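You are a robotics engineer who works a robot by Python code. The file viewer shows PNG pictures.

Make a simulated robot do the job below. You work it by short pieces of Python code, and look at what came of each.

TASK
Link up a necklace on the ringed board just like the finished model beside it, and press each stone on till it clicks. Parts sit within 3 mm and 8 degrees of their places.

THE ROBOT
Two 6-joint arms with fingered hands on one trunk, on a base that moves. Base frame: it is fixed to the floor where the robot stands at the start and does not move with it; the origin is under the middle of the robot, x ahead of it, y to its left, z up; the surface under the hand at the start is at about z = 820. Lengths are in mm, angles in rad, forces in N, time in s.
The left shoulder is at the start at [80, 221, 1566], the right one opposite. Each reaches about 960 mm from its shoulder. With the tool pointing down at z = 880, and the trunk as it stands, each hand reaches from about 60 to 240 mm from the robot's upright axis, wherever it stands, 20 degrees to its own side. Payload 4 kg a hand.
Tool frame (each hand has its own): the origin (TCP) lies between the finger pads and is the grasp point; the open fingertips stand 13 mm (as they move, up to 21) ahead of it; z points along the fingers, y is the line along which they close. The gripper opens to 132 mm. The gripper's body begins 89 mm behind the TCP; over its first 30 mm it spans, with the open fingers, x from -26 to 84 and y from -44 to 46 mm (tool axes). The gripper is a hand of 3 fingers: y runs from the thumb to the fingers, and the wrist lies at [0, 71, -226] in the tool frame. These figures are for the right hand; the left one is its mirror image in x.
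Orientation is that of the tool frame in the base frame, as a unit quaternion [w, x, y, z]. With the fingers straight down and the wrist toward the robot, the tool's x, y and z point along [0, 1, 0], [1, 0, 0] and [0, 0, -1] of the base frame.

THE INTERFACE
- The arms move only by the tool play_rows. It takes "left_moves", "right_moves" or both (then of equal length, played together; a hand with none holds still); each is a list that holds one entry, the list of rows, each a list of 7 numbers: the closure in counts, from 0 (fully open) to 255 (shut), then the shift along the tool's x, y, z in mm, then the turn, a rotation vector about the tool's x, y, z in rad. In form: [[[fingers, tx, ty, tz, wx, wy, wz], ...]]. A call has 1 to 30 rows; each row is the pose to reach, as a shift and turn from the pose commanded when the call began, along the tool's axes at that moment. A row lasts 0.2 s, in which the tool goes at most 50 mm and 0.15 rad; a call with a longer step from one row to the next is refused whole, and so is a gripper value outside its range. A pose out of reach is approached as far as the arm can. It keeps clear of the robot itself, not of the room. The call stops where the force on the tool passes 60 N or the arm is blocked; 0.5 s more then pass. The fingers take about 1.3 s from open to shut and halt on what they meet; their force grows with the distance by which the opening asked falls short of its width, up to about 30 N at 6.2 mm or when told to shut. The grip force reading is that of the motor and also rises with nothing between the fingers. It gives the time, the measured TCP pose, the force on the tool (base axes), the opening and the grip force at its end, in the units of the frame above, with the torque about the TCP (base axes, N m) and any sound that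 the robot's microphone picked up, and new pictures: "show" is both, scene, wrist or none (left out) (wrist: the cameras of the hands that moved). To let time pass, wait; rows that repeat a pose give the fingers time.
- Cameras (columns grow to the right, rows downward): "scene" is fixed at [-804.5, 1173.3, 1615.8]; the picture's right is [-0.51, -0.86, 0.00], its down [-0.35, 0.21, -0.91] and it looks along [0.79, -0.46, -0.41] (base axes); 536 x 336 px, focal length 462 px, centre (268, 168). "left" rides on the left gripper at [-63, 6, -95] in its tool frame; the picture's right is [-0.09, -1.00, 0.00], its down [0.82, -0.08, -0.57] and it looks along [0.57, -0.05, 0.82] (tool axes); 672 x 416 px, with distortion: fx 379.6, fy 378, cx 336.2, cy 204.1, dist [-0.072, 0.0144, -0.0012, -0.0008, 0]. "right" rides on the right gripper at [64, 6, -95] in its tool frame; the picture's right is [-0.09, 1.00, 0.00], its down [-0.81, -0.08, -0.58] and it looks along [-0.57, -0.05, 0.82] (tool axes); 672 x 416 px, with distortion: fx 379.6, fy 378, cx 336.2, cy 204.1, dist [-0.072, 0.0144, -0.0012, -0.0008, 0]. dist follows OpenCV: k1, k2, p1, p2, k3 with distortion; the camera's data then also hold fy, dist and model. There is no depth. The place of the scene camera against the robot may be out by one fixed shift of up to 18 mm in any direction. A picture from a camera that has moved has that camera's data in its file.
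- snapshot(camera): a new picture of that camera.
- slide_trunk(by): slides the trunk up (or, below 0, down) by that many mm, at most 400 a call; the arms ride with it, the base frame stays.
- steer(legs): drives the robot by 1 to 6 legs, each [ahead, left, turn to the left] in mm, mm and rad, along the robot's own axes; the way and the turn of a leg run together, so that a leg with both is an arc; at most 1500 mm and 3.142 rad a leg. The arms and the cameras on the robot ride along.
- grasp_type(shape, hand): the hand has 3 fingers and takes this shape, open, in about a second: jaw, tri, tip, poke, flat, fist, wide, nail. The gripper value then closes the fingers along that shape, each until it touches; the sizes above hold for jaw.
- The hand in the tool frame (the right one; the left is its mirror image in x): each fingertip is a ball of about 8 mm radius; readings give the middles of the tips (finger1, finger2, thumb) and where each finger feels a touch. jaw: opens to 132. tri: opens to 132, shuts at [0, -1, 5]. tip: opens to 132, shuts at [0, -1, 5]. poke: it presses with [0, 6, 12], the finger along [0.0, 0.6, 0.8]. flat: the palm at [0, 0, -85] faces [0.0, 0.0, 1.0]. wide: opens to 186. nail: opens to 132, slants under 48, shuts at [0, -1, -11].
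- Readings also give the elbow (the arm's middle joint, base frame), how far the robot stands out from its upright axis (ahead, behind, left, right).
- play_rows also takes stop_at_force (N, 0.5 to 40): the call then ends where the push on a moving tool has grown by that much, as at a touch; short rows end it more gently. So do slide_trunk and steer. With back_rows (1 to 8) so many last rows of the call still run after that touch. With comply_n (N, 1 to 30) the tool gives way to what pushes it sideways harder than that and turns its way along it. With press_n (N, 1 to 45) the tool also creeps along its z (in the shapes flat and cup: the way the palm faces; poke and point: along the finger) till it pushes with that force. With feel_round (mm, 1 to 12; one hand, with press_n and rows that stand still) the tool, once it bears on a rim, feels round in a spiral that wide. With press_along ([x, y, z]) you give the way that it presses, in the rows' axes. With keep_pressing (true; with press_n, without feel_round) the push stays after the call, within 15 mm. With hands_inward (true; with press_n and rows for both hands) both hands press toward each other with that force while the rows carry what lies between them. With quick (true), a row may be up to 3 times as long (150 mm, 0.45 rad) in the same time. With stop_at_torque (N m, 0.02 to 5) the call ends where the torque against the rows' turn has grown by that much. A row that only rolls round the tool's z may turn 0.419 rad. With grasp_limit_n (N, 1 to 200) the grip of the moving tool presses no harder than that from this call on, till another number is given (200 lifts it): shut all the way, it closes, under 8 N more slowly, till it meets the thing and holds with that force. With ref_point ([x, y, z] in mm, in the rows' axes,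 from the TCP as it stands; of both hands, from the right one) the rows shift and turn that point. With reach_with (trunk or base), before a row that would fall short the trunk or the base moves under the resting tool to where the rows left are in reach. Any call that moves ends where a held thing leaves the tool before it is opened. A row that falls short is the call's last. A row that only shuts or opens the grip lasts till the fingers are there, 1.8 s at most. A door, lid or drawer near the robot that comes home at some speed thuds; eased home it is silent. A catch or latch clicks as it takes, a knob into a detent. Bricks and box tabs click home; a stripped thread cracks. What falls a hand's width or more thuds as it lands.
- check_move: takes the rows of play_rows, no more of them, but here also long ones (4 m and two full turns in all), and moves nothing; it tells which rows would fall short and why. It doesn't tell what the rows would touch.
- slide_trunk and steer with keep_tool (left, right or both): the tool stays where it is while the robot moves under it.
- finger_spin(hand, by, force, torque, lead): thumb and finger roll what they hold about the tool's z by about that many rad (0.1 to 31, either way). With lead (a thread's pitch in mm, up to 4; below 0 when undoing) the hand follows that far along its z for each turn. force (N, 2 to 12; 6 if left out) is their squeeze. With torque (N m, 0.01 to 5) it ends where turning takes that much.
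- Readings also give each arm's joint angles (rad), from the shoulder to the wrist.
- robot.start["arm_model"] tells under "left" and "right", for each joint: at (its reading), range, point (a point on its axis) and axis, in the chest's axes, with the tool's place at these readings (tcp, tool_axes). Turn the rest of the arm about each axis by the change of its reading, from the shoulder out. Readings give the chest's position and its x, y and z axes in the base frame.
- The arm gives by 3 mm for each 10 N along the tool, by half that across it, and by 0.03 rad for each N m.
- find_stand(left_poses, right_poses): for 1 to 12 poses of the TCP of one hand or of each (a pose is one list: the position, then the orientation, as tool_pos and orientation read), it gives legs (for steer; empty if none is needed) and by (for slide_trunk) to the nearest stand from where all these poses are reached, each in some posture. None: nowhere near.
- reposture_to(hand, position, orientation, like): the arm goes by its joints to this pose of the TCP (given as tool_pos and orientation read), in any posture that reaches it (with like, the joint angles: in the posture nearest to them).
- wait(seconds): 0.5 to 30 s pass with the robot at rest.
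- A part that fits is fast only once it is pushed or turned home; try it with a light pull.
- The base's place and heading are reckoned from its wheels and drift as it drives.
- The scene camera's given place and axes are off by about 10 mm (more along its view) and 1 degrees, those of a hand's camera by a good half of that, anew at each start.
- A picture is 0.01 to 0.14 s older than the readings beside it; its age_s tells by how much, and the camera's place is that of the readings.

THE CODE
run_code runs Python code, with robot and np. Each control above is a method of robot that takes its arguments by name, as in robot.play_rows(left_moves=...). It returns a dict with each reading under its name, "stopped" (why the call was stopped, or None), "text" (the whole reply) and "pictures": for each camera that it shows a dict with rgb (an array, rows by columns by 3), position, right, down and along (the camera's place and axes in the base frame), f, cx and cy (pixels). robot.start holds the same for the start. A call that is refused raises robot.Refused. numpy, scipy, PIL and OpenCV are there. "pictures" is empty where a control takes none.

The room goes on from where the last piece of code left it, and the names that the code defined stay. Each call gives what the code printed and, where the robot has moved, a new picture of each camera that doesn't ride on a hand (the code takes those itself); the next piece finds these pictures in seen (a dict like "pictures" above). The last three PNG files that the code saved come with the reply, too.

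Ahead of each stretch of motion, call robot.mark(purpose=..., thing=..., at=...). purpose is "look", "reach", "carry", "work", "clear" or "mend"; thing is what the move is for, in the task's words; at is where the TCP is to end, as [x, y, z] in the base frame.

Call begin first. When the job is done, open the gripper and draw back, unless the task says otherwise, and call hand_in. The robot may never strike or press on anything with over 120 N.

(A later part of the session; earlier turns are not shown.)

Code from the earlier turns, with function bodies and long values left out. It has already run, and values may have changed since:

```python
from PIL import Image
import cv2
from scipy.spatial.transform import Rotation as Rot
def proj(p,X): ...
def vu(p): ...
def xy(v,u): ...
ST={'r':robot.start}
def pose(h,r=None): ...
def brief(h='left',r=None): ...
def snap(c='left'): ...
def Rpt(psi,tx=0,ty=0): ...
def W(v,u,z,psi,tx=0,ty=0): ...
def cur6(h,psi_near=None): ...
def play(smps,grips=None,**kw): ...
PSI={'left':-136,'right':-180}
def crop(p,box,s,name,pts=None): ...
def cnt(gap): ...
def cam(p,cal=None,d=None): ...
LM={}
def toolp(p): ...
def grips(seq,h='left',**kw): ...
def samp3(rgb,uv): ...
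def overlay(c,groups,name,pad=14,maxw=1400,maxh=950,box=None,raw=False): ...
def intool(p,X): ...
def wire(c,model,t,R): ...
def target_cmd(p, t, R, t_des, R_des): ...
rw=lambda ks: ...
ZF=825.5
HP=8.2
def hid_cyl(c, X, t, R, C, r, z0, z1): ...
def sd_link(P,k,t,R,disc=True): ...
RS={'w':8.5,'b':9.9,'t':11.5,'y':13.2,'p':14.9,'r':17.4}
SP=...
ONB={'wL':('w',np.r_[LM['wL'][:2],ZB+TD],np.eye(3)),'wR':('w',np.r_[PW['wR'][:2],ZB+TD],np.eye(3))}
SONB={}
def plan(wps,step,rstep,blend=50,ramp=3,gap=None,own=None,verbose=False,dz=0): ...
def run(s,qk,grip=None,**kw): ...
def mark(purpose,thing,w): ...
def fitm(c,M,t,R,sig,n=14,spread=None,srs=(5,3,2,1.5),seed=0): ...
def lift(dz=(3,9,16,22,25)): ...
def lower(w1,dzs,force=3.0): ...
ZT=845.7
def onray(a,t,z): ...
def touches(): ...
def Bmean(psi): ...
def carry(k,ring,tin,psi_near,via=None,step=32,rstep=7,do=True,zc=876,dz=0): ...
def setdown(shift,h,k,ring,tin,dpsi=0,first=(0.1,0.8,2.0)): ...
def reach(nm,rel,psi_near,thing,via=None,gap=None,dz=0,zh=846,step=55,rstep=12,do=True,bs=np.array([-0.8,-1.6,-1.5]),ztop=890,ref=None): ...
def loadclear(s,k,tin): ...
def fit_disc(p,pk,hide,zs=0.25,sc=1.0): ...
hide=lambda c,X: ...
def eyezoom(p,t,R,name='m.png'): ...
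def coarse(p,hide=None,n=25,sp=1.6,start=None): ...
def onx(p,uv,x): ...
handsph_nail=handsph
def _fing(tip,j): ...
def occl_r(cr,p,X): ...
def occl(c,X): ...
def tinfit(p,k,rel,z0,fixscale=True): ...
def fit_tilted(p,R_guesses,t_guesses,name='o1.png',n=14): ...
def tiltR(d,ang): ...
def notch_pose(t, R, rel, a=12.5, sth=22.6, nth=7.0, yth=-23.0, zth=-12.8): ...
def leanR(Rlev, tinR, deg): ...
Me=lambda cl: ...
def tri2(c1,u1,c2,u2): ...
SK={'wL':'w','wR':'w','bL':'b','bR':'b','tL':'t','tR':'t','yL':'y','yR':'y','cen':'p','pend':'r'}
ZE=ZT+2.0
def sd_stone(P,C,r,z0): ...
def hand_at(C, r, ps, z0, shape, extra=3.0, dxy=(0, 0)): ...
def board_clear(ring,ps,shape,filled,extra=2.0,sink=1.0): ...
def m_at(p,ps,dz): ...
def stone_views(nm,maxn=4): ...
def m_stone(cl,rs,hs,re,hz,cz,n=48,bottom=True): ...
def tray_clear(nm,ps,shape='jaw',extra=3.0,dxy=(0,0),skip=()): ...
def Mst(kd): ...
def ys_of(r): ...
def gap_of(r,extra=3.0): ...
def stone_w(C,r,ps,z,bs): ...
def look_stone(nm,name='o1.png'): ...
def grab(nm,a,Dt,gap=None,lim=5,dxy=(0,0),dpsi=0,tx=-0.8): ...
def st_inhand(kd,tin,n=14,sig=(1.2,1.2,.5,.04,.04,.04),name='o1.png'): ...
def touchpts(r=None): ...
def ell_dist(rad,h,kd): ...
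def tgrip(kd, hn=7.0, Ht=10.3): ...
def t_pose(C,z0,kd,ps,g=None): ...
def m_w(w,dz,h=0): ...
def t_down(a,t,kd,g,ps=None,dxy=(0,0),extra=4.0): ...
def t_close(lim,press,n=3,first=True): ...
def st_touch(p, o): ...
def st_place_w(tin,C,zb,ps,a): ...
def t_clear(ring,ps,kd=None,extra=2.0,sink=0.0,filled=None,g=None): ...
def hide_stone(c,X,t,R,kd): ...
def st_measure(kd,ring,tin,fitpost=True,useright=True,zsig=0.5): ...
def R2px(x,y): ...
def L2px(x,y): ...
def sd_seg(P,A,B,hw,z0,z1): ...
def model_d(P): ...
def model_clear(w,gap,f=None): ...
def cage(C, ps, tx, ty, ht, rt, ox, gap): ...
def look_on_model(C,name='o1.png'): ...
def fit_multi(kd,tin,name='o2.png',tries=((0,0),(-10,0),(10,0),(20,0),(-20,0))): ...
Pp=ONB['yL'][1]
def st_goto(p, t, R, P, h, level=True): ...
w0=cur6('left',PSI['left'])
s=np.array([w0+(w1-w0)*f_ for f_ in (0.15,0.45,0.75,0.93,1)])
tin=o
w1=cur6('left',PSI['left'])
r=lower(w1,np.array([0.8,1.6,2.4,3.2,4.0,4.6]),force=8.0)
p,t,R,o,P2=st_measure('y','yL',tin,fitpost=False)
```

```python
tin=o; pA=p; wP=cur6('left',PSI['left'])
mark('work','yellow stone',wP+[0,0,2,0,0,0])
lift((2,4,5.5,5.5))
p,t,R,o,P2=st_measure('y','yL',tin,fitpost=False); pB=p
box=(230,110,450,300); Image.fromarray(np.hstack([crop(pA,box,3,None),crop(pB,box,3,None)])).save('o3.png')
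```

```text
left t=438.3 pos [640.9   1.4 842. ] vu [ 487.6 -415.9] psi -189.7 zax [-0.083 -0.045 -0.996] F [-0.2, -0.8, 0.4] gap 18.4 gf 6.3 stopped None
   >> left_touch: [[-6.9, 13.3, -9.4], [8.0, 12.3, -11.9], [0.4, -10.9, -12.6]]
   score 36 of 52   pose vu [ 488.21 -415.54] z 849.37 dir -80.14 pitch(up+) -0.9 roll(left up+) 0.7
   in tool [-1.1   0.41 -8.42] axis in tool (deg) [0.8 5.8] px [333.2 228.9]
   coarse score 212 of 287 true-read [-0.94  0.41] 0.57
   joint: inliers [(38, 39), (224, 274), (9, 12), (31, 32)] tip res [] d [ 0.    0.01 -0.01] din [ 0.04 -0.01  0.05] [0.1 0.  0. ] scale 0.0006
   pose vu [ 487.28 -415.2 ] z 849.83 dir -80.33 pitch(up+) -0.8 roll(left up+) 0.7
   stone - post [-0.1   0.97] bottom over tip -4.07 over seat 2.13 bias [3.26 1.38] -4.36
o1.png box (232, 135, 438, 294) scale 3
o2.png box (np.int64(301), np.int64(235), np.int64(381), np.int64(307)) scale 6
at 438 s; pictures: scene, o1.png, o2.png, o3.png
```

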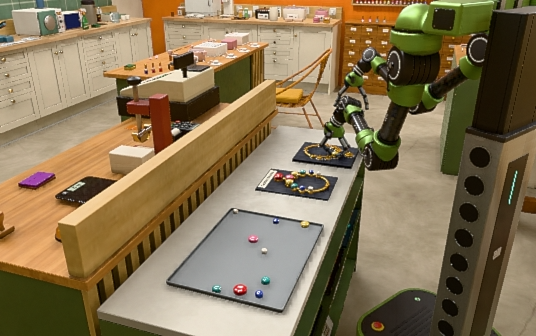

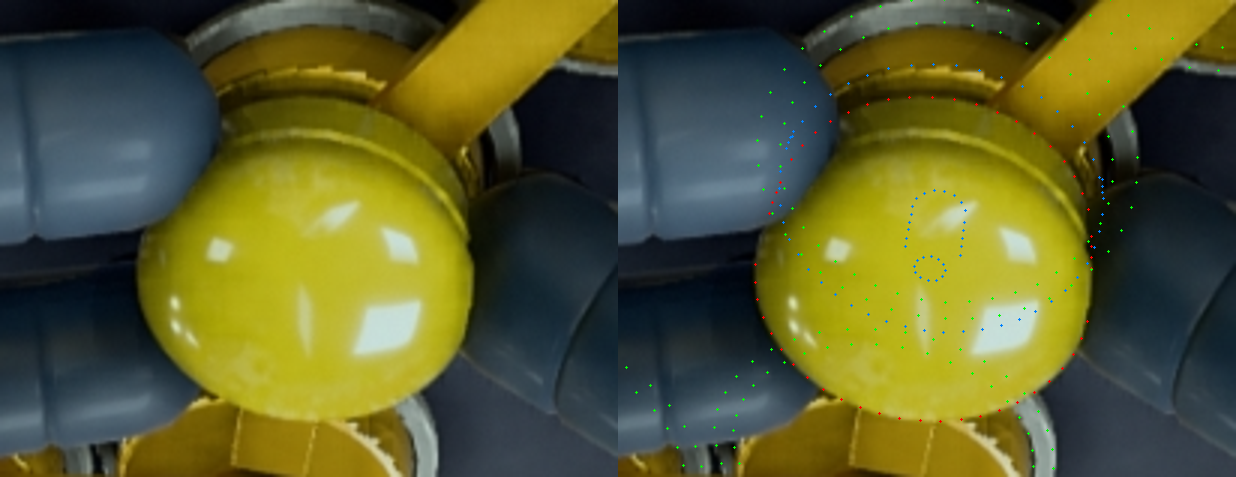

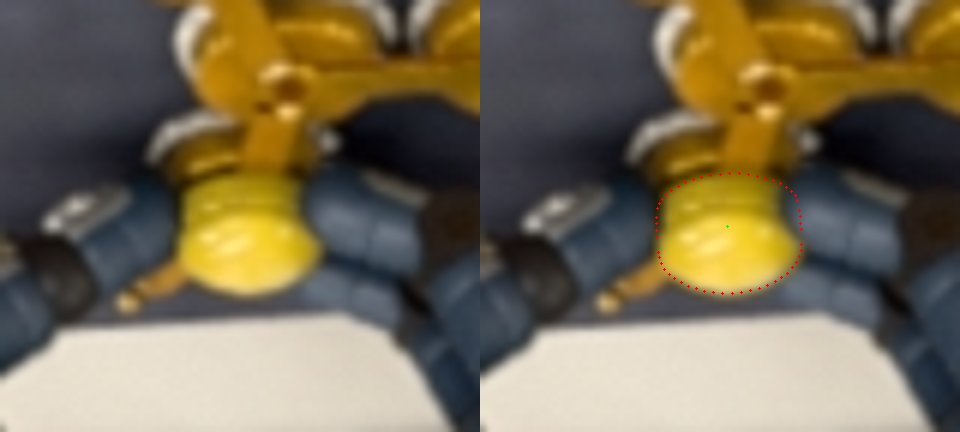

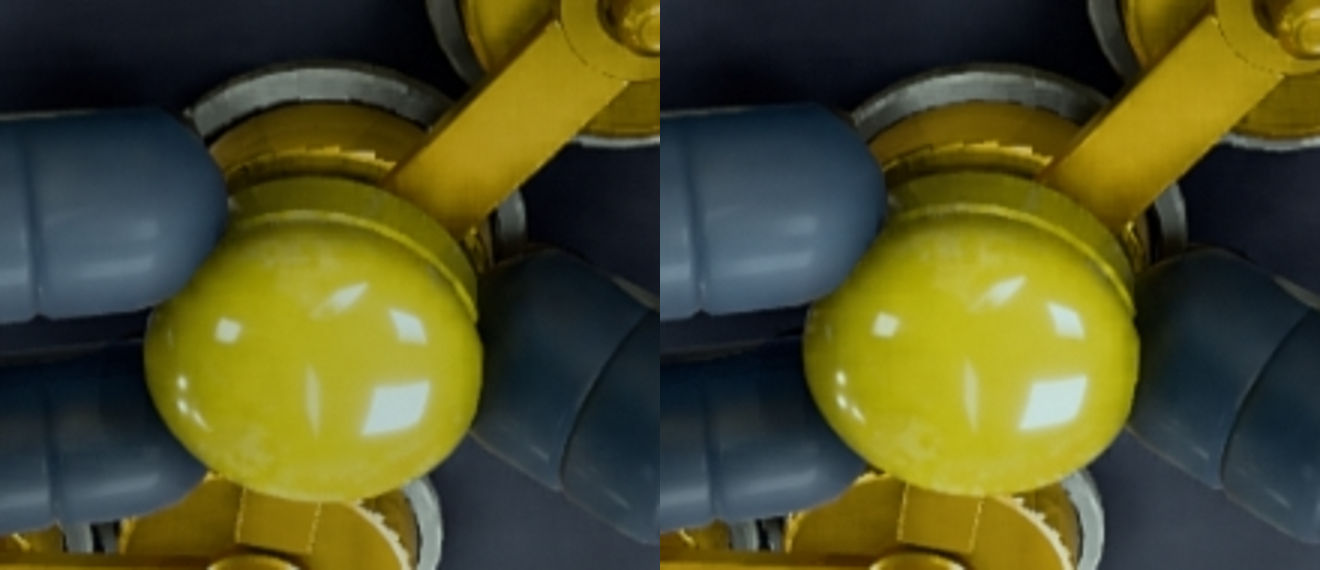

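```python
w1=cur6('left',PSI['left']); w1[:2]+=xy(0,-0.6)
s=np.array([w1]*8); s[:,2]+=[-1.0,-1.6,-1.6,-1.0,4,14,26,34]
mark('clear','yellow stone',s[-1])
r=play({'left':s},{'left':[255,255,cnt(26),cnt(27),cnt(27),cnt(28),cnt(30),cnt(32)]}); brief()
def check_on(ring,name='o1.png',extra=()):
    p=snap('left'); SON=dict(SONB); SON[ring]=(SK[ring],np.r_[ONB[ring][1][:2],ZE+0.6])
    def hide_(c,X,p_=None):
        m_=np.zeros(len(X),bool)
        for kd,C in SON.values(): m_|=hide_stone(c,X,C,np.eye(3),kd)
        return m_
    ks=coarse(p,hide_,n=12); c=cam(p); G_=[]
    for nm in (ring,)+tuple(extra):
        kd,C=SON[nm]; t,R=fitm(c,Mst(kd),C,np.eye(3),sig=(1.5,1.5,.5,.02,.02,.001),n=14); G_.append(wire(c,Mst(kd),t,R)); t2=onray(p,t+[0,0,6],ZE+0.6+6)-[0,0,6]
        print('  ',nm,'stone - ring',vu(t-LM[nm]).round(1),'z %.1f'%t[2],'if seated',vu(t2-LM[nm]).round(1))
        if nm==ring: SONB[ring]=(kd,np.r_[(t[:2]+t2[:2])/2,ZE+0.6])
    overlay(c,[np.vstack(G_),rw(ks)],name,box=(136,0,536,330),raw=True,maxw=1700); return p
print(SONB)
p=check_on('yL')
```

```text
left t=440.9 pos [641.1  -1.5 876.9] vu [ 485.9 -418.2] psi -189.7 zax [-0.082 -0.048 -0.995] F [0.3, 0.9, 1.5] gap 31.2 gf 0.1 stopped None
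{}
   coarse score 234 of 304 true-read [-0.15  1.27] 0.24
   score 34 of 52   pose vu [ 487.07 -415.68] z 849.04 dir -40.59 pitch(up+) 0.0 roll(left up+) -0.1
   yL stone - ring [-0.3  0.5] z 849.0 if seated [-0.4  0.1]
o1.png box (136, 0, 536, 330) scale 2
at 441 s; pictures: scene, o1.png
```

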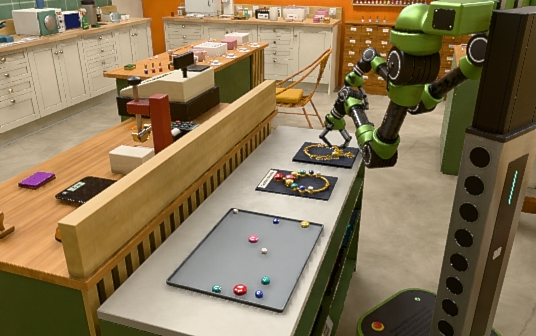

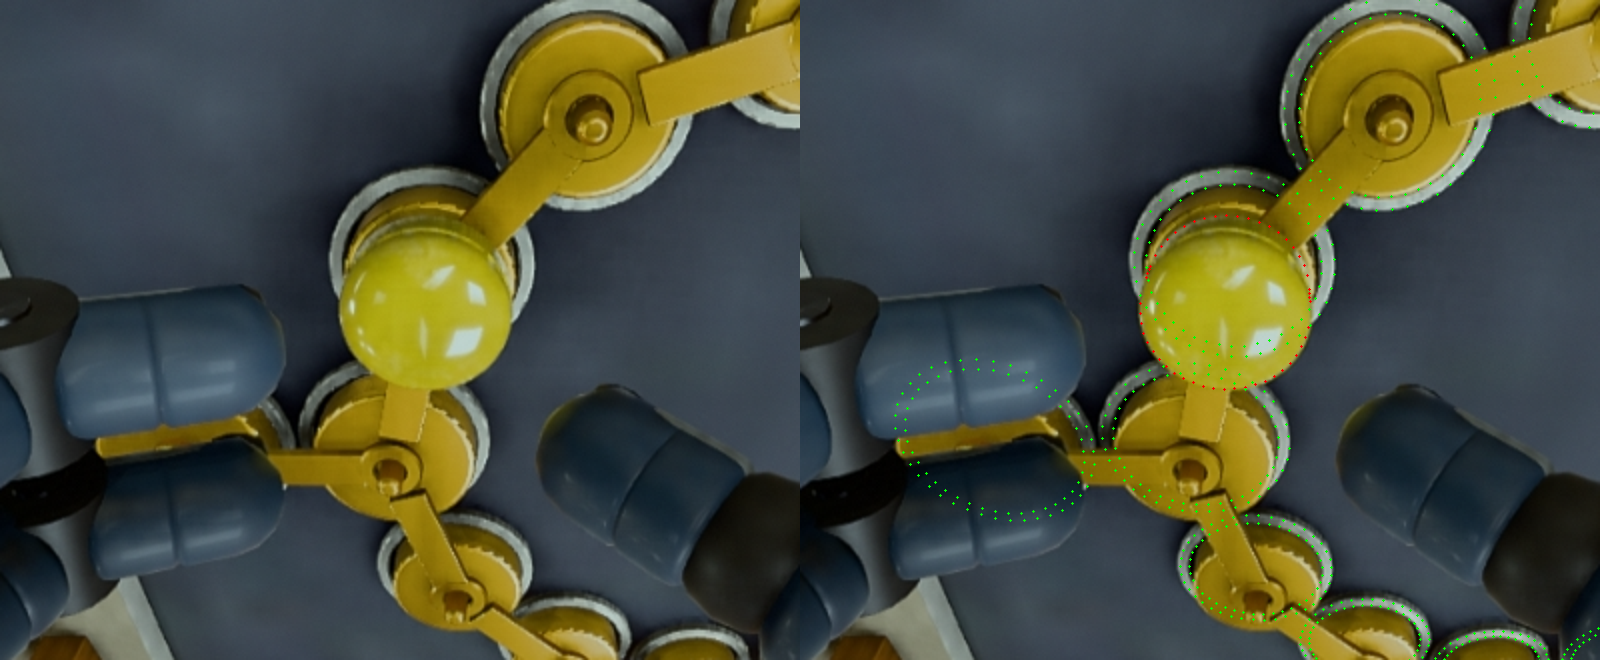

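```python
ZSEAT=848.6
def G0(a=1.5): return dict(a=a,ys=0.3,zs=-2.4)
def pick_w(nm,ps,h=0): return t_pose(SP[nm],ZF+h,nm[0],ps,G0())
for ps in (-120,-110,-100,-90,-80): print(ps,round(m_w(pick_w('p',ps),0),2),round(m_w(pick_w('p',ps,32),0),2),tray_clear('p',ps,'nail')[1:],'rim',[round(m_w(W(v_,139,826,ps),0),2) for v_ in (515,605,640)])
w0=cur6('left',PSI['left']); wl=pick_w('p',-95,32); wl[2]+=4.0
wa=W(505,-330,892,-178,-4); wb=W(575,170,892,-108,-1.5)
s,m,qk=plan([wa,wb,wl],44,7.5,blend=80,ramp=3); print(qk,[(round(vu(w)[1]),round(w[2]),round(w[3])) for w in s])
```

```text
-120 0.35 0.32 (np.float64(48.9795989143557), 'b1') rim [np.float64(0.57), np.float64(0.54), np.float64(0.55)]
-110 0.53 0.49 (np.float64(49.19113365213213), 'b1') rim [np.float64(0.47), np.float64(0.45), np.float64(0.46)]
-100 0.56 0.48 (np.float64(47.94164542953467), 'w2') rim [np.float64(0.36), np.float64(0.35), np.float64(0.36)]
-90 0.47 0.4 (np.float64(41.13843578100108), 'w2') rim [np.float64(0.25), np.float64(0.25), np.float64(0.26)]
-80 0.38 0.31 (np.float64(34.065271002383554), 'w2') rim [np.float64(0.14), np.float64(0.15), np.float64(0.16)]
   rows 20 margin 0.23 max step 43 mm 0.103 rad
False [(-414, 880, -189), (-394, 883, -187), (-357, 888, -182), (-315, 891, -176), (-273, 892, -170), (-231, 892, -164), (-189, 892, -158), (-146, 892, -152), (-104, 892, -146), (-62, 892, -140), (-20, 892, -135), (22, 892, -129), (64, 892, -123), (106, 892, -117), (148, 890, -111), (190, 884, -106), (231, 875, -101), (268, 866, -98), (289, 860, -95), (292, 859, -95)]
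at 441 s; pictures: none, as the robot has not moved
```

```python
mark('reach','pink stone',pick_w('p',-95)); run(s,qk,grip=cnt(33))
a,t,Dt=look_stone('p')
```

```text
left t=446.0 pos [261.  609.5 856.6] vu [594.8 293.1] psi -94.5 zax [ 0.018 -0.017 -1.   ] F [0.5, -0.7, 0.1] gap 31.9 gf 0.1 stopped None
   score 37 of 52   pose vu [594.89 291.68] z 826.05 dir -40.59 pitch(up+) 0.0 roll(left up+) 0.0
   stone vu [595.  291.7] in tool [ 0.79  0.47 31.74] bias [-0.6  0.8] -1.6 [0.47 0.07 0.26]
o1.png box (0, 0, 672, 416) scale 2
at 446 s; pictures: scene, o1.png
```

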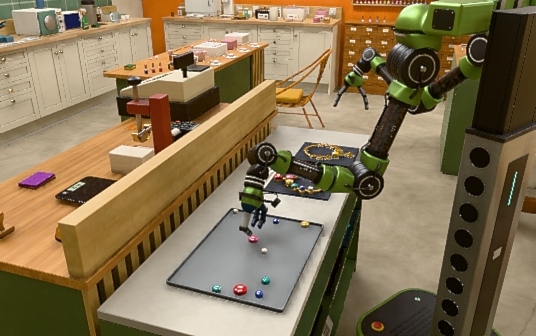

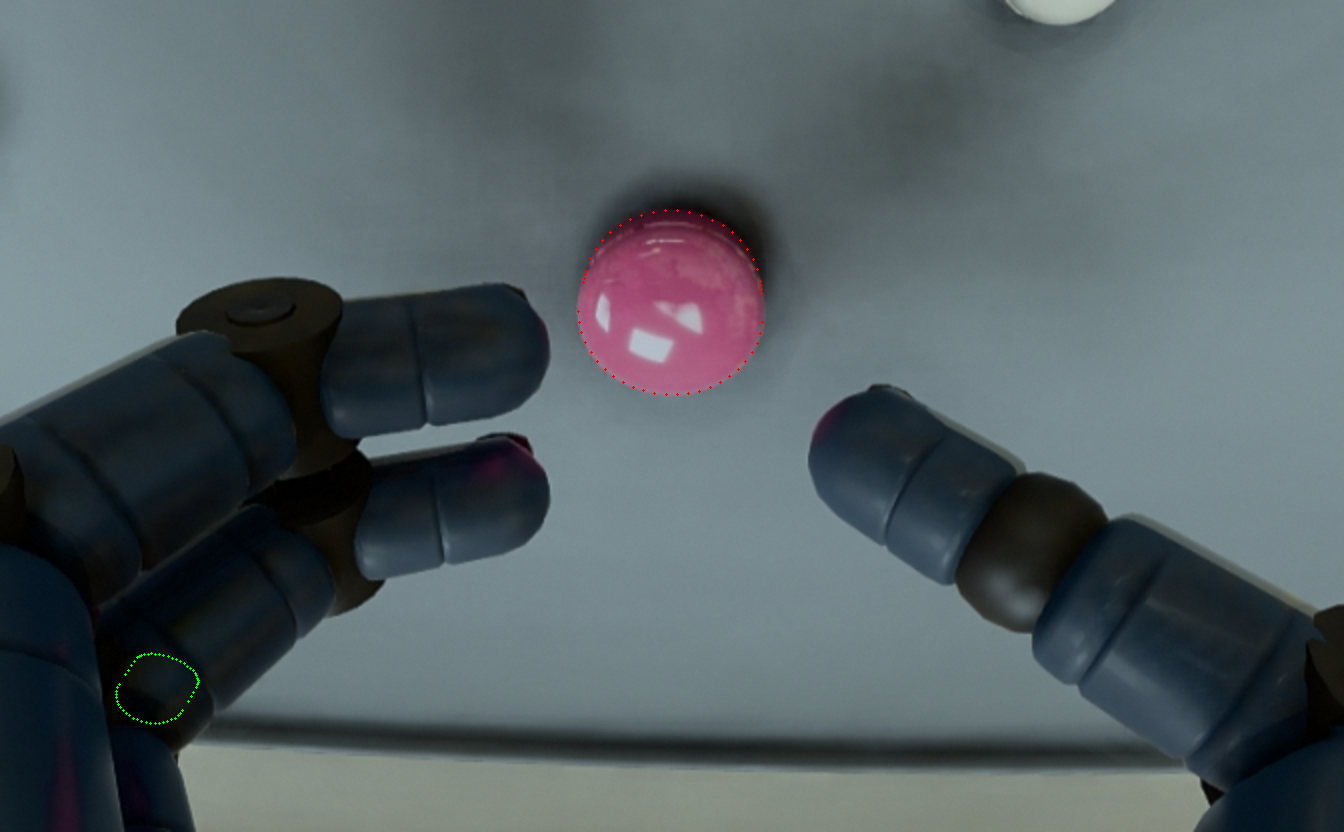

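```python
t_down(a,t,'p',G0())
t_close(3,3); t_close(4.5,10,n=4,first=False)
p=snap('left'); tp,tR=toolp(p)
p,o=fit_multi('p',(intool(p,np.r_[SP['p'],ZF]),tR.T),tries=((0,0),))
```

```text
left t=448.7 pos [262.7 608.9 824.6] vu [595.7 291.5] psi -94.7 zax [ 0.02  -0.017 -1.   ] F [-0.1, -0.4, 0.0] gap 33.2 gf 0.0 stopped stopped in row 11 (left hand): the force on the tool changed by as much as was asked; the commanded pose now lies on the row's line, as far along as the tool got
left t=450.0 pos [261.7 609.6 822.8] vu [595.4 292.7] psi -94.7 zax [ 0.02  -0.017 -1.   ] F [0.6, 1.3, 2.7] gap 25.2 gf 2.7 stopped None
   >> left_touch: [[-8.0, 14.3, -9.0], [7.8, 15.4, -10.0], [-0.5, -16.3, -6.4]]
[[-12.0, 19.7, -10.8], [12.8, 19.8, -11.5], [-0.6, -20.7, -13.0]] [-0.29, 0.21, 1.51]
left t=451.0 pos [261.2 610.5 823.3] vu [595.6 293.7] psi -94.7 zax [ 0.018 -0.011 -1.   ] F [-1.7, 0.7, 10.0] gap 25.0 gf 4.6 stopped None
   >> left_touch: [[-8.5, 14.0, -9.8], [7.8, 15.2, -9.4], [-1.5, -16.4, -5.8]]
[[-12.6, 18.5, -11.1], [12.8, 19.8, -11.5], [0.4, -19.6, -12.0]] [-0.74, 0.34, 6.41]
   scores [34] in tool [-0.87  0.4  -3.4 ] axis in tool [1.  1.8] world vu [594.5 292.5] z 825.6 tilt 0.8
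o2.png box (239, 116, 430, 300) scale 3
   touch (r,h) [(15.5, 6.7), (16.9, 6.6), (16.9, 1.9)] pads [(21.4, 8.1), (23.4, 8.9), (20.3, 8.0)]
at 451 s; pictures: scene, o2.png
```

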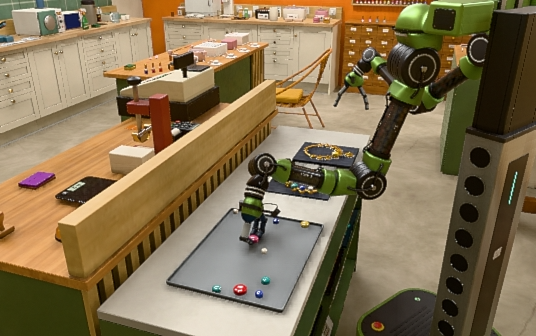

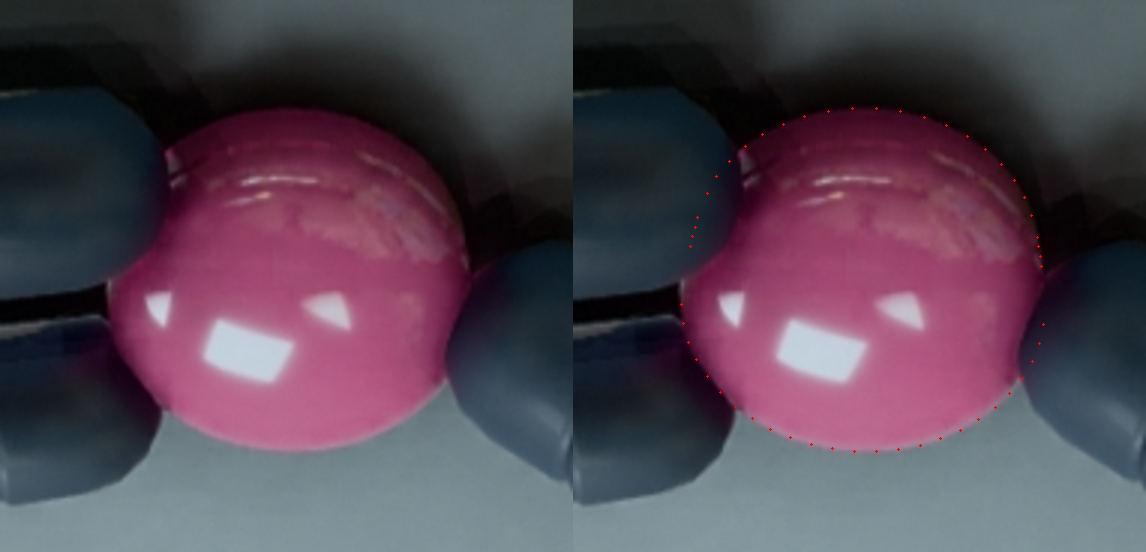

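```python
tin=o; URIM=139.0; ZRIM=833.2
def rim_path(p,tin,vr,ps,via=(),step=28,rstep=7.0,unload=3.0,tx=-1.5,hlow=4.0,side='R'):
    w0=cur6('left',PSI['left']); tp,tR=toolp(p); off=(tp-w0[:3])[:2]     # true - commanded, sideways
    def at(v,u,h,ps_):
        w=st_place_w(tin,xy(v,u),0,ps_,-tx); w[:2]-=0.5*off+0.5*Bmean(ps_)[:2]; w[2]=w0[2]+unload+h; return w
    v0,u0=vu(tp+tR@tin[0]); wa=w0.copy(); wa[2]+=unload+hlow; wps=[wa]+[at(v_,u_,hlow,ps_) for v_,u_,ps_ in via]
    vl,ul,pl=(via[-1] if via else (v0,u0,w0[3]))
    for uu,h in ((URIM+70,hlow),(URIM+42,12.5)):
        if ul>uu+8: f_=(ul-uu)/(ul-URIM); wps.append(at(vl+(vr-vl)*f_,uu,h,pl+(ps-pl)*min(1,f_*1.2)))
    wps.append(at(vr,URIM,12.0,ps)); s,m,qk=plan(wps,step,rstep,blend=5,ramp=2)
    wa2=w0.copy(); wa2[2]+=unload+hlow*0.7; s=np.vstack([wa2,s]); s[1:,2]=np.maximum(s[1:,2],wa[2])
    S=handsph_nail(ST['r']['left_finger_gap']); cl=[]
    for i in range(len(s)-1):
        for f_ in (0,.33,.67):
            w=s[i]*(1-f_)+s[i+1]*f_; P=w[:3]+[0,0,tp[2]-w0[2]-unload]+S[:,:3]@Rpt(*w[3:]).T; Cs=w[:3]+Rpt(*w[3:])@tin[0]
            for n2,C in SP.items(): cl.append((round(min((sd_stone(P,C,RS[n2[0]],ZF)-S[:,3]).min(),np.linalg.norm(Cs[:2]-C[:2])-RS[n2[0]]-17.7),1),n2))
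    print('   ',[(round(vu(w)[0]),round(vu(w)[1]),round(w[2]-w0[2]-unload,1),round(w[3])) for w in s],'least clearance',min(cl)); return s,qk
SPall=dict(SP); SP.pop('p')
s,qk=rim_path(p,tin,607,-90)
```

```text
rows 8 margin 0.22 max step 27 mm 0.018 rad
    [(596, 291, np.float64(2.8), -95), (596, 291, np.float64(4.0), -95), (597, 270, np.float64(4.0), -94), (600, 244, np.float64(4.0), -93), (602, 217, np.float64(4.0), -92), (604, 192, np.float64(9.3), -91), (606, 166, np.float64(12.3), -90), (608, 144, np.float64(12.1), -90), (608, 139, np.float64(12.0), -90)] least clearance (np.float64(12.4), 'b1')
at 451 s; pictures: none, as the robot has not moved
```

```python
mark('carry','pink stone',s[-1]); run(s,qk)
p,o=fit_multi('p',tin,tries=((0,0),(-10,0),(10,0)))
c=cam(p); vv=np.arange(540,680,3.)
G_=[np.array([np.r_[xy(v_,u_),z_] for v_ in vv]) for u_,z_ in ((136.5,833.2),(141.5,833.2),(141.5,825.5),(136.5,820))]
overlay(c,G_,'o1.png',box=(186,0,486,416),raw=True,maxw=1300);
```

```text
left t=453.3 pos [371.5 501.2 833.1] vu [608.2 138.9] psi -89.6 zax [ 0.024 -0.012 -1.   ] F [0.1, -0.7, -0.2] gap 24.3 gf 4.4 stopped None
   >> left_touch: [[-8.3, 14.0, -8.8], [7.4, 13.9, -8.1], [0.3, -14.7, -9.8]]
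   scores [33, 33, 31] in tool [-1.01  0.15 -2.36] axis in tool [ 1.9 -0.2] world vu [607.2 138.8] z 835.2 tilt 2.1
o2.png box (242, 114, 432, 297) scale 3
   touch (r,h) [(15.8, 6.1), (16.0, 6.0), (14.9, 7.5)] pads [(21.9, 8.3), (22.3, 9.3), (21.0, 10.7)]
o1.png box (186, 0, 486, 416) scale 2
at 453 s; pictures: scene, o2.png, o1.png
```

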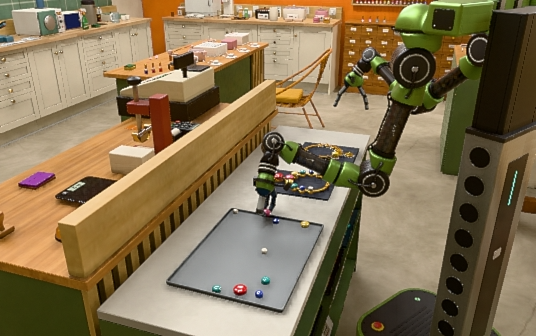

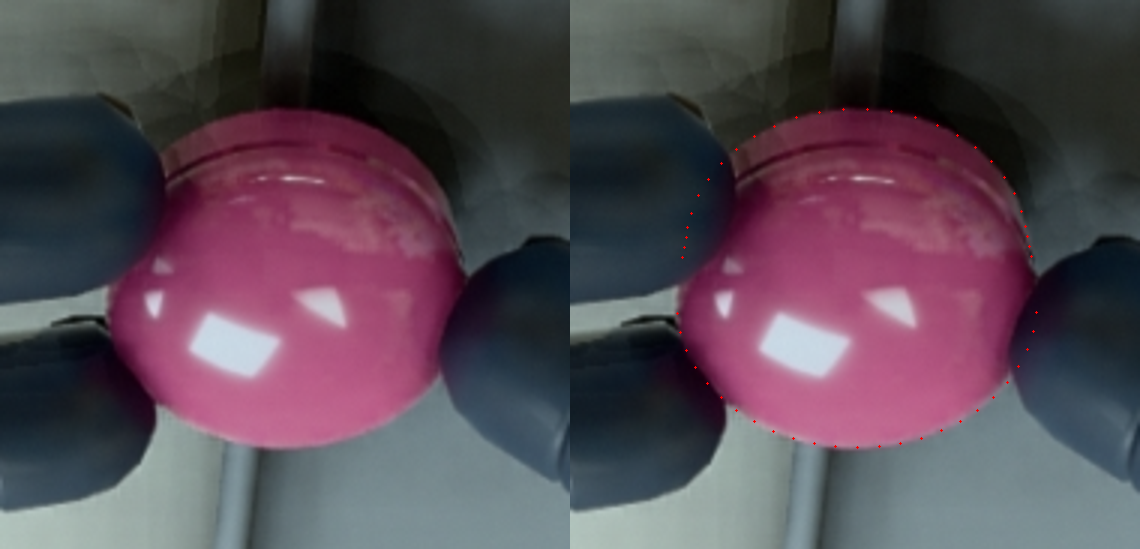

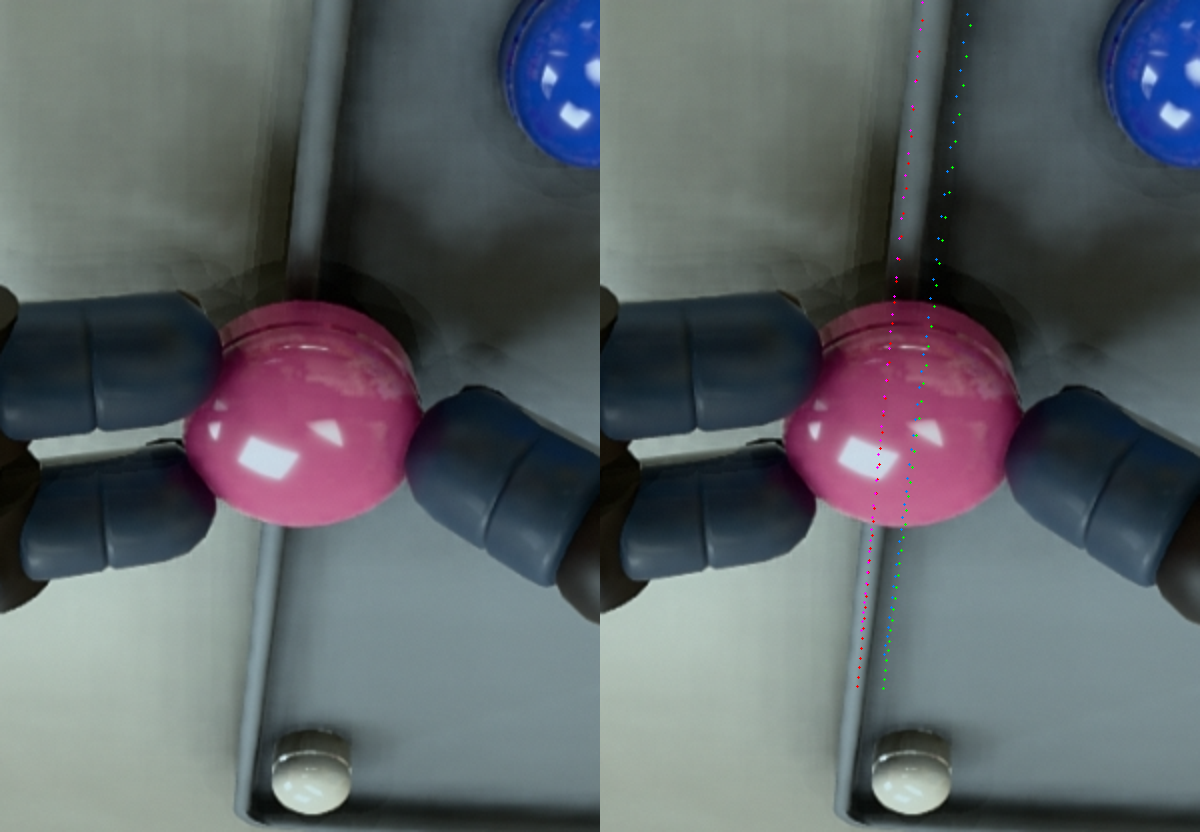

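```python
tin=o
import matplotlib; matplotlib.use('Agg')
```

```text
Traceback (most recent call last):
  File "code285", line 3, in <module>
    import matplotlib; matplotlib.use('Agg')
    ^^^^^^^^^^^^^^^^^
ModuleNotFoundError: No module named 'matplotlib'
at 453 s; pictures: none, as the robot has not moved
```

```python
tin=o
def rim_prof(p,vs,us=np.arange(128,150,0.1),z=ZRIM):
    c=cam(p); out=[]
    for v_ in vs:
        acc=0
        for dv in np.linspace(-3,3,7): acc=acc+samp3(c['rgb'],proj(c,np.array([np.r_[xy(v_+dv,u_),z] for u_ in us]))).mean(-1)/7
        out.append(acc)
    return us,np.array(out)
vs=[558,566,574,582,645,655,670,700]; us,P_=rim_prof(p,vs)
im=np.full((600,1100,3),255,np.uint8)
for u_ in range(128,150): cv2.line(im,(int((u_-128)*50),0),(int((u_-128)*50),600),(220,220,220),1); cv2.putText(im,str(u_),(int((u_-128)*50),12),0,0.4,(0,0,0))
for j,pr in enumerate(P_): cv2.polylines(im,[np.c_[(us-128)*50,600-pr*3].astype(np.int32)],False,[(255,0,0),(255,100,0),(200,200,0),(0,160,0),(0,200,200),(0,0,255),(200,0,200),(0,0,0)][j],1)
Image.fromarray(im).save('o1.png'); print(vu(cam(p)['position']),cam(p)['position'][2])
crop(p,(280,280,400,416),7,'o2.png');
```

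```text
[548.18421234 135.31382009] 918.6371218493276
at 453 s; pictures: o1.png, o2.png
```

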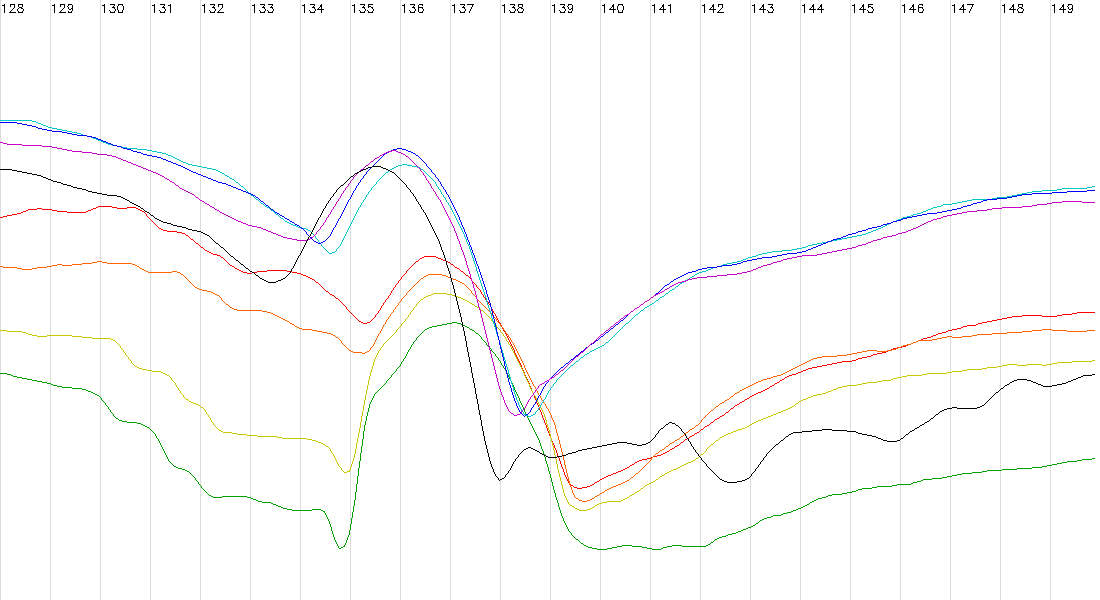

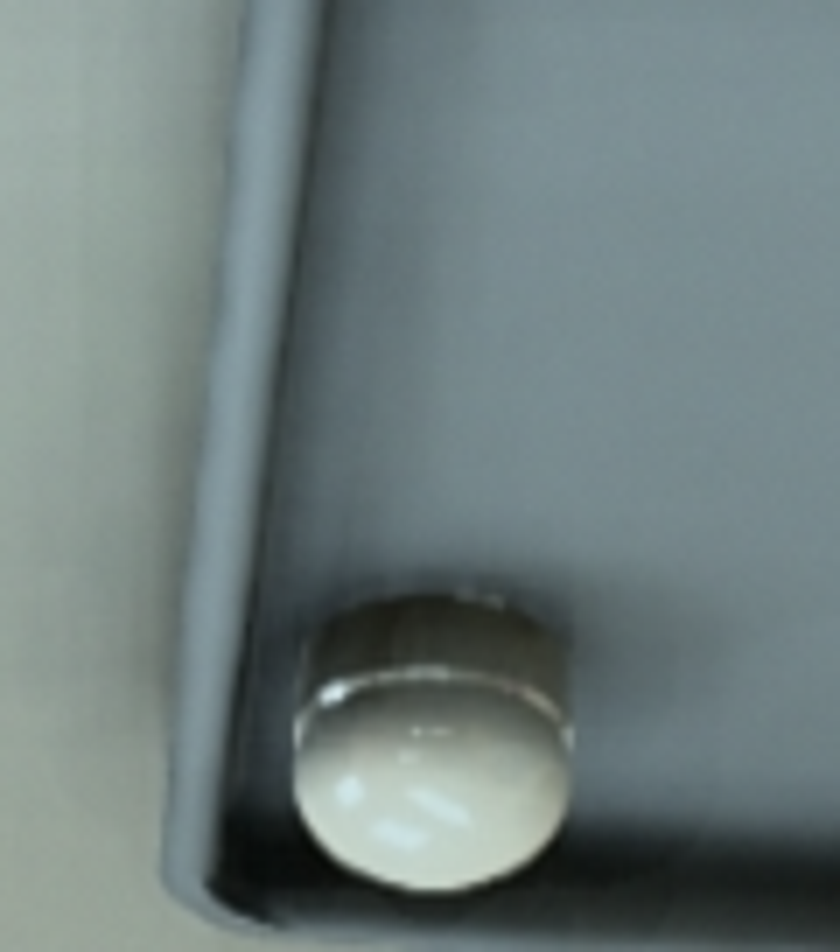

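```python
def rim_u(p,t,kd,u0=137.0,verbose=True):
    c=cam(p); v0=vu(t)[0]; pts=[]; us=np.arange(u0-8,u0+8,0.1)
    for v_ in np.arange(v0-64,v0+76,6.):
        if not 425<v_<725: continue
        X=np.array([np.r_[xy(v_+dv,u0+du),ZRIM] for dv in (-3,3) for du in (-4,4)]); uv=proj(c,X)
        if hide_stone(c,X,t,np.eye(3),kd).any() or hid_cyl(c,X,t,np.eye(3),[0,0],RS[kd]+1,0,15).any() or occl(c,X).any() or (uv<3).any() or (uv>[668,412]).any(): continue
        pr=rim_prof(p,[v_],us)[1][0]; best=None
        for i in range(40,len(us)-40):
            sc=pr[i-10:i+6].mean()-0.5*pr[i-22:i-18].mean()-0.5*pr[i+19:i+25].mean()
            if best is None or sc>best[0]: best=(sc,us[i])
        if best[0]>8: pts.append((v_-v0,best[1]))
    pts=np.array(pts); A_=np.c_[np.ones(len(pts)),pts[:,0]]; k_=np.linalg.lstsq(np.vstack([A_,[0,60.]]),np.r_[pts[:,1],-0.6],rcond=None)[0]
    if verbose: print('   rim middle u %.2f slope %.3f n %d res %.2f; stone - rim %.2f; base over rim %.1f'%(k_[0],k_[1],len(pts),(A_@k_-pts[:,1]).std(),vu(t)[1]-k_[0],t[2]-ZRIM))
    return k_[0]
def held(p,tin): tp,tR=toolp(p); return tp+tR@tin[0],tR@tin[1]
t,R=held(p,tin); ur=rim_u(p,t,'p')
def rim_rest(p,tin,kd,ur,tx=-3.0):
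    t,R=held(p,tin); w1=cur6('left',PSI['left']); com=t+R@[0,0,5]; w1[:2]+=xy(0,ur-vu(t)[1]); h=max(t[2]-ZRIM,0.5)
    return lower(w1,np.r_[0,np.arange(max(h-1.2,0.4),h+2.6,0.9)],force=1.5)
w_=cur6('left',PSI['left']); mark('carry','pink stone',w_+np.r_[xy(0,-2),-4,0,0,0])
rim_rest(p,tin,'p',ur)
p,o=fit_multi('p',tin,tries=((0,0),(-10,0),(10,0))); t,R=held(p,o); ur=rim_u(p,t,'p')
```

```text
rim middle u 136.83 slope -0.010 n 11 res 0.08; stone - rim 2.02; base over rim 2.0
left t=454.6 pos [372.8 499.8 832.5] vu [608.3 137. ] psi -89.6 zax [ 0.026 -0.012 -1.   ] F [-0.5, -0.4, 0.4] gap 24.0 gf 4.5 stopped stopped in row 4 (left hand): the force on the tool changed by as much as was asked; the commanded pose now lies on the row's line, as far along as the tool got
   >> left_touch: [[-8.2, 13.6, -9.8], [8.0, 14.1, -8.1], [-0.2, -14.6, -7.8]]
   scores [33, 33, 32] in tool [-0.89  0.1  -2.29] axis in tool [1.2 0.6] world vu [607.6 136.3] z 835.2 tilt 1.1
o2.png box (242, 114, 431, 298) scale 3
   touch (r,h) [(15.4, 7.5), (16.5, 6.1), (14.8, 5.4)] pads [(21.8, 8.8), (22.2, 9.5), (21.1, 10.5)]
   rim middle u 136.74 slope -0.010 n 11 res 0.07; stone - rim -0.44; base over rim 2.0
at 455 s; pictures: scene, o2.png
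```

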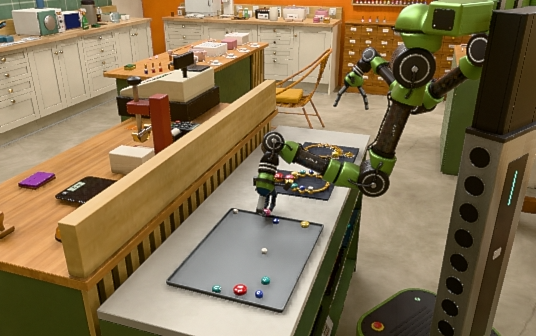

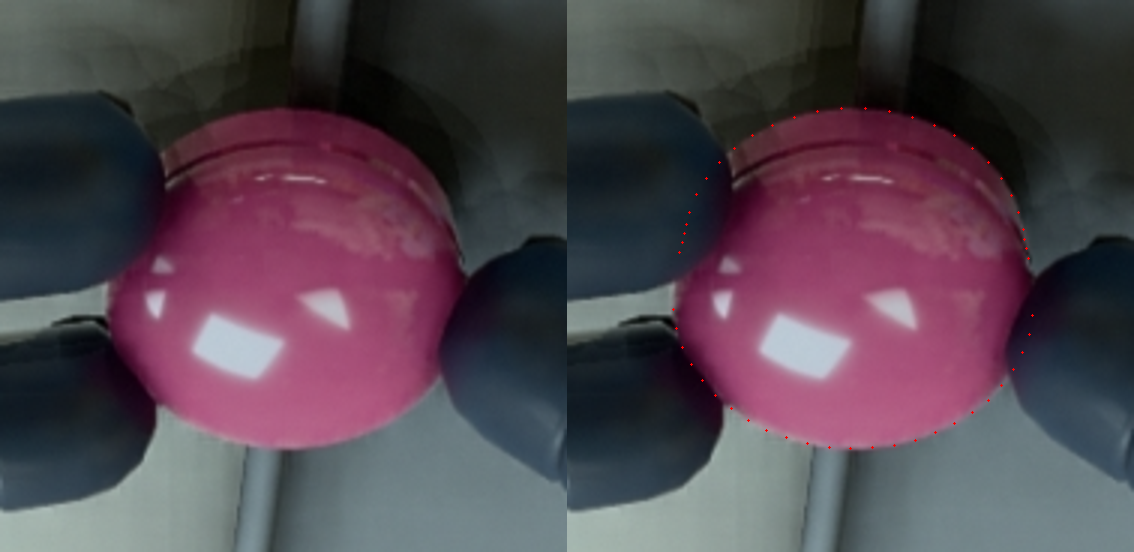

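```python
tin=o; w1=cur6('left',PSI['left']); w1[:2]+=xy(0,0.3); z0=pose('left')[0][2]
lower(w1,np.array([0.7,1.4,2.1,2.8,3.5,4.2]),force=2.5)
p,o=fit_multi('p',tin,tries=((0,0),)); t,R=held(p,o); ur=rim_u(p,t,'p')
```

```text
left t=456.1 pos [371.9 499.8 831.6] vu [607.6 137.6] psi -89.6 zax [ 0.026 -0.012 -1.   ] F [-1.0, 0.0, 0.5] gap 24.0 gf 4.3 stopped stopped in row 5 (left hand): the force on the tool changed by as much as was asked; the commanded pose now lies on the row's line, as far along as the tool got
   >> left_touch: [[-8.2, 14.6, -8.4], [8.0, 14.1, -9.2], [-0.1, -14.4, -9.7]]
   scores [35] in tool [-0.78  0.11 -2.34] axis in tool [0.9 0.8] world vu [606.7 138. ] z 834.6 tilt 0.8
o2.png box (241, 115, 431, 298) scale 3
   touch (r,h) [(16.3, 6.1), (16.4, 7.2), (14.6, 7.2)] pads [(21.8, 8.8), (23.4, 9.1), (21.2, 10.4)]
   rim middle u 137.35 slope -0.010 n 11 res 0.10; stone - rim 0.62; base over rim 1.4
at 456 s; pictures: scene, o2.png
```

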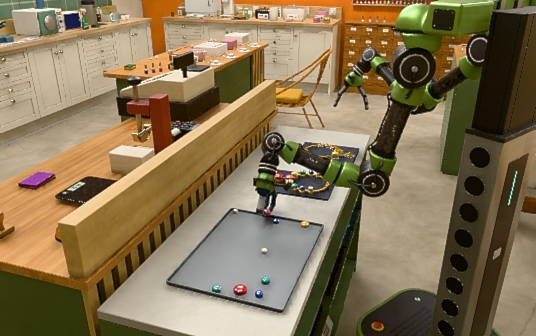

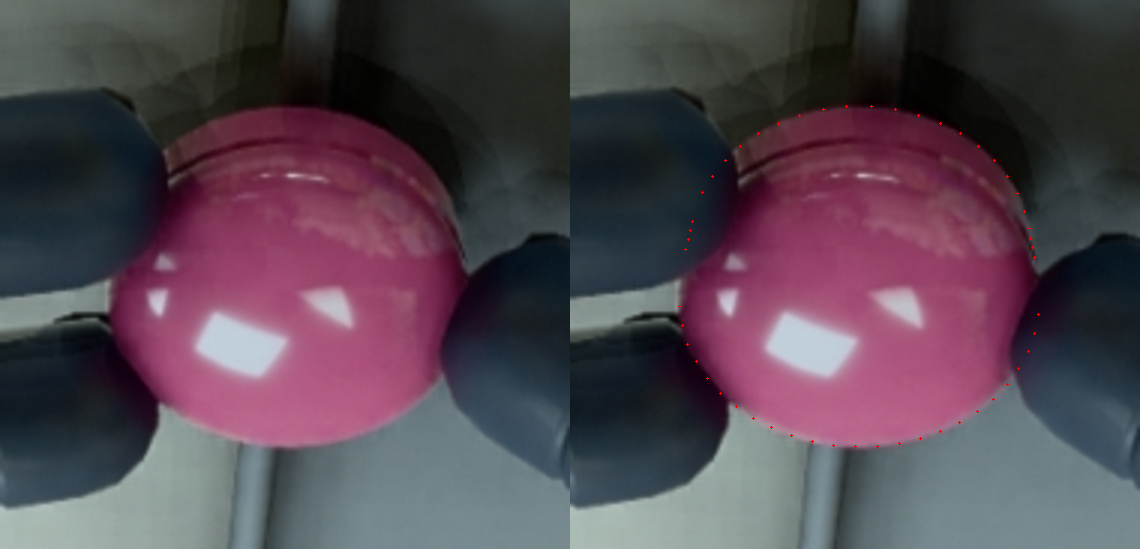

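```python
tin=o; ZRIM=834.0
def rim_deepen(p,tin,kd,depth=5.7,tx=-4.5,dopen=4.3):
    w0=cur6('left',PSI['left']); R0=Rpt(*w0[3:]); piv=np.array([0,0,-11.5]); w1=w0.copy(); w1[4]=tx; R1=Rpt(*w1[3:]); w1[:3]+=R0@piv-R1@piv; w1[2]-=depth
    t,R=held(p,tin); g=ST['r']['left_finger_gap']+dopen
    s=np.array([w0+(w1-w0)*f_ for f_ in (0,0.05,0.35,0.7,0.93,1)]); play({'left':s},{'left':cnt(g)}); brief()
    p=snap('left'); tp,tR=toolp(p); return fit_multi(kd,(intool(p,t),tR.T),tries=((0,0),(-10,0),(10,0)))
mark('reach','pink stone',cur6('left',PSI['left'])-[0,0,7,0,0,0])
p,o=rim_deepen(p,tin,'p')
```

```text
left t=458.1 pos [371.9 499.9 826.9] vu [607.7 137.7] psi -89.5 zax [ 0.048 -0.054 -0.997] F [0.2, -0.4, 0.1] gap 26.9 gf 0.1 stopped None
   scores [39, 37, 40] in tool [-0.93  0.29 -8.29] axis in tool [1.  5.5] world vu [606.6 137.9] z 834.9 tilt 1.7
o2.png box (235, 126, 431, 314) scale 3
   touch (r,h) [None, None, None] pads [(22.8, 3.6), (25.0, 4.6), (22.8, 1.9)]
at 458 s; pictures: scene, o2.png
```

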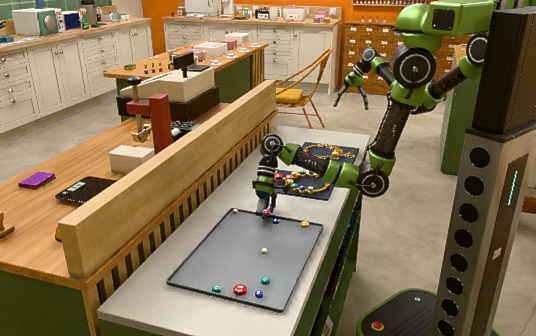

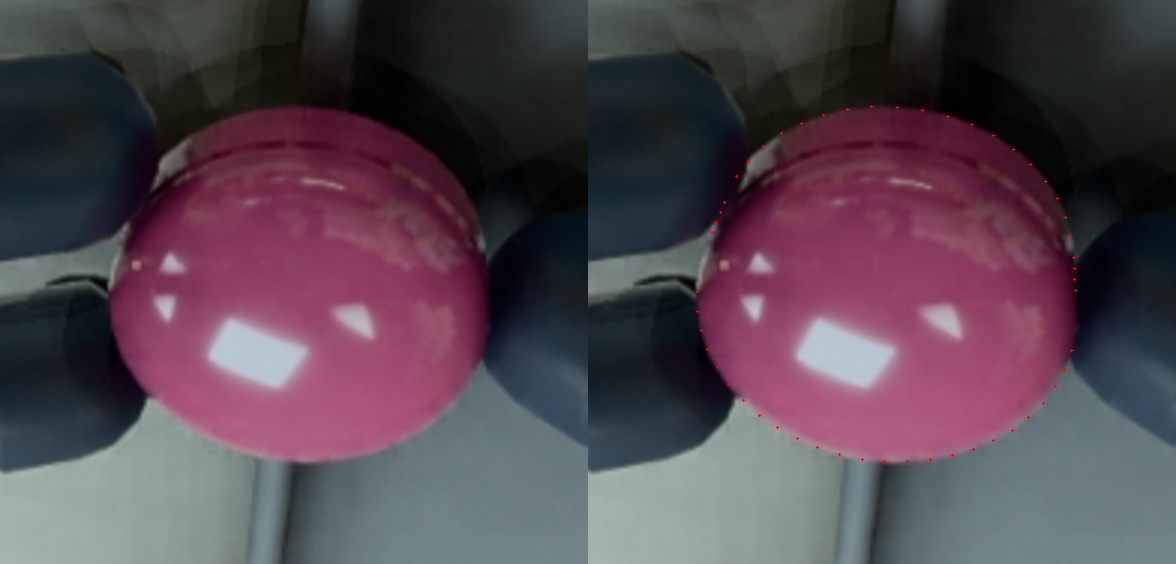

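```python
tin=o
r=grips([255,255],grasp_limit_n=6.0); brief()
p,o=fit_multi('p',tin,tries=((0,0),)); tin=o
def place_clear(ring,tin,ps,tx,gap,dopen=8):
    w=st_place_w(tin,ONB[ring][1],ZSEAT-0.5,ps,-tx); out=[]
    for g in (gap,gap+dopen):
        S=handsph_nail(g); P=w[:3]+S[:,:3]@Rpt(*w[3:]).T; rad=S[:,3]; D={}
        for nm,(k_,t_,R_) in ONB.items():
            if nm!=ring: D[nm]=(sd_link(P,k_,t_,R_)-rad).min()
        for nm,(kd_,C_) in SONB.items():
            if nm!=ring: D['S'+nm]=(sd_stone(P,C_,RS[kd_],ZSEAT)-rad).min()
        o_=min(D,key=D.get); out.append((o_,round(float(D[o_]),1)))
    return out,round(float(m_w(w,0)),2),round(float(m_w(w,0,32)),2)
for ps in (-200,-190,-185,-180,-175,-170,-160): print(ps,place_clear('cen',tin,ps,-5,23))
```

```text
left t=459.1 pos [373.1 500.4 826.5] vu [608.9 137.3] psi -89.5 zax [ 0.048 -0.054 -0.997] F [-0.2, -0.5, 0.0] gap 23.1 gf 6.0 stopped None
   >> left_touch: [[-8.4, 13.5, -12.1], [7.6, 14.8, -11.3], [0.9, -12.9, -13.7]]
   scores [34] in tool [-0.81  0.52 -8.74] axis in tool [1.1 4.9] world vu [607.1 138.1] z 834.7 tilt 1.4
o2.png box (234, 127, 431, 315) scale 3
   touch (r,h) [(14.8, 4.3), (16.3, 3.9), (13.9, 3.8)] pads [(21.7, 4.2), (23.3, 4.2), (20.6, 2.7)]
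-200 ([('pend', -2.7), ('pend', -3.0)], 0.57, 0.51)
-190 ([('pend', -0.3), ('pend', -0.6)], 0.52, 0.44)
-185 ([('pend', 1.1), ('pend', 1.0)], 0.48, 0.41)
-180 ([('pend', 0.4), ('pend', 0.5)], 0.44, 0.37)
-175 ([('pend', -0.8), ('pend', -1.0)], 0.4, 0.33)
-170 ([('pend', -2.0), ('pend', -2.3)], 0.36, 0.29)
-160 ([('pend', -3.7), ('pend', -3.5)], 0.27, 0.21)
at 459 s; pictures: scene, o2.png
```

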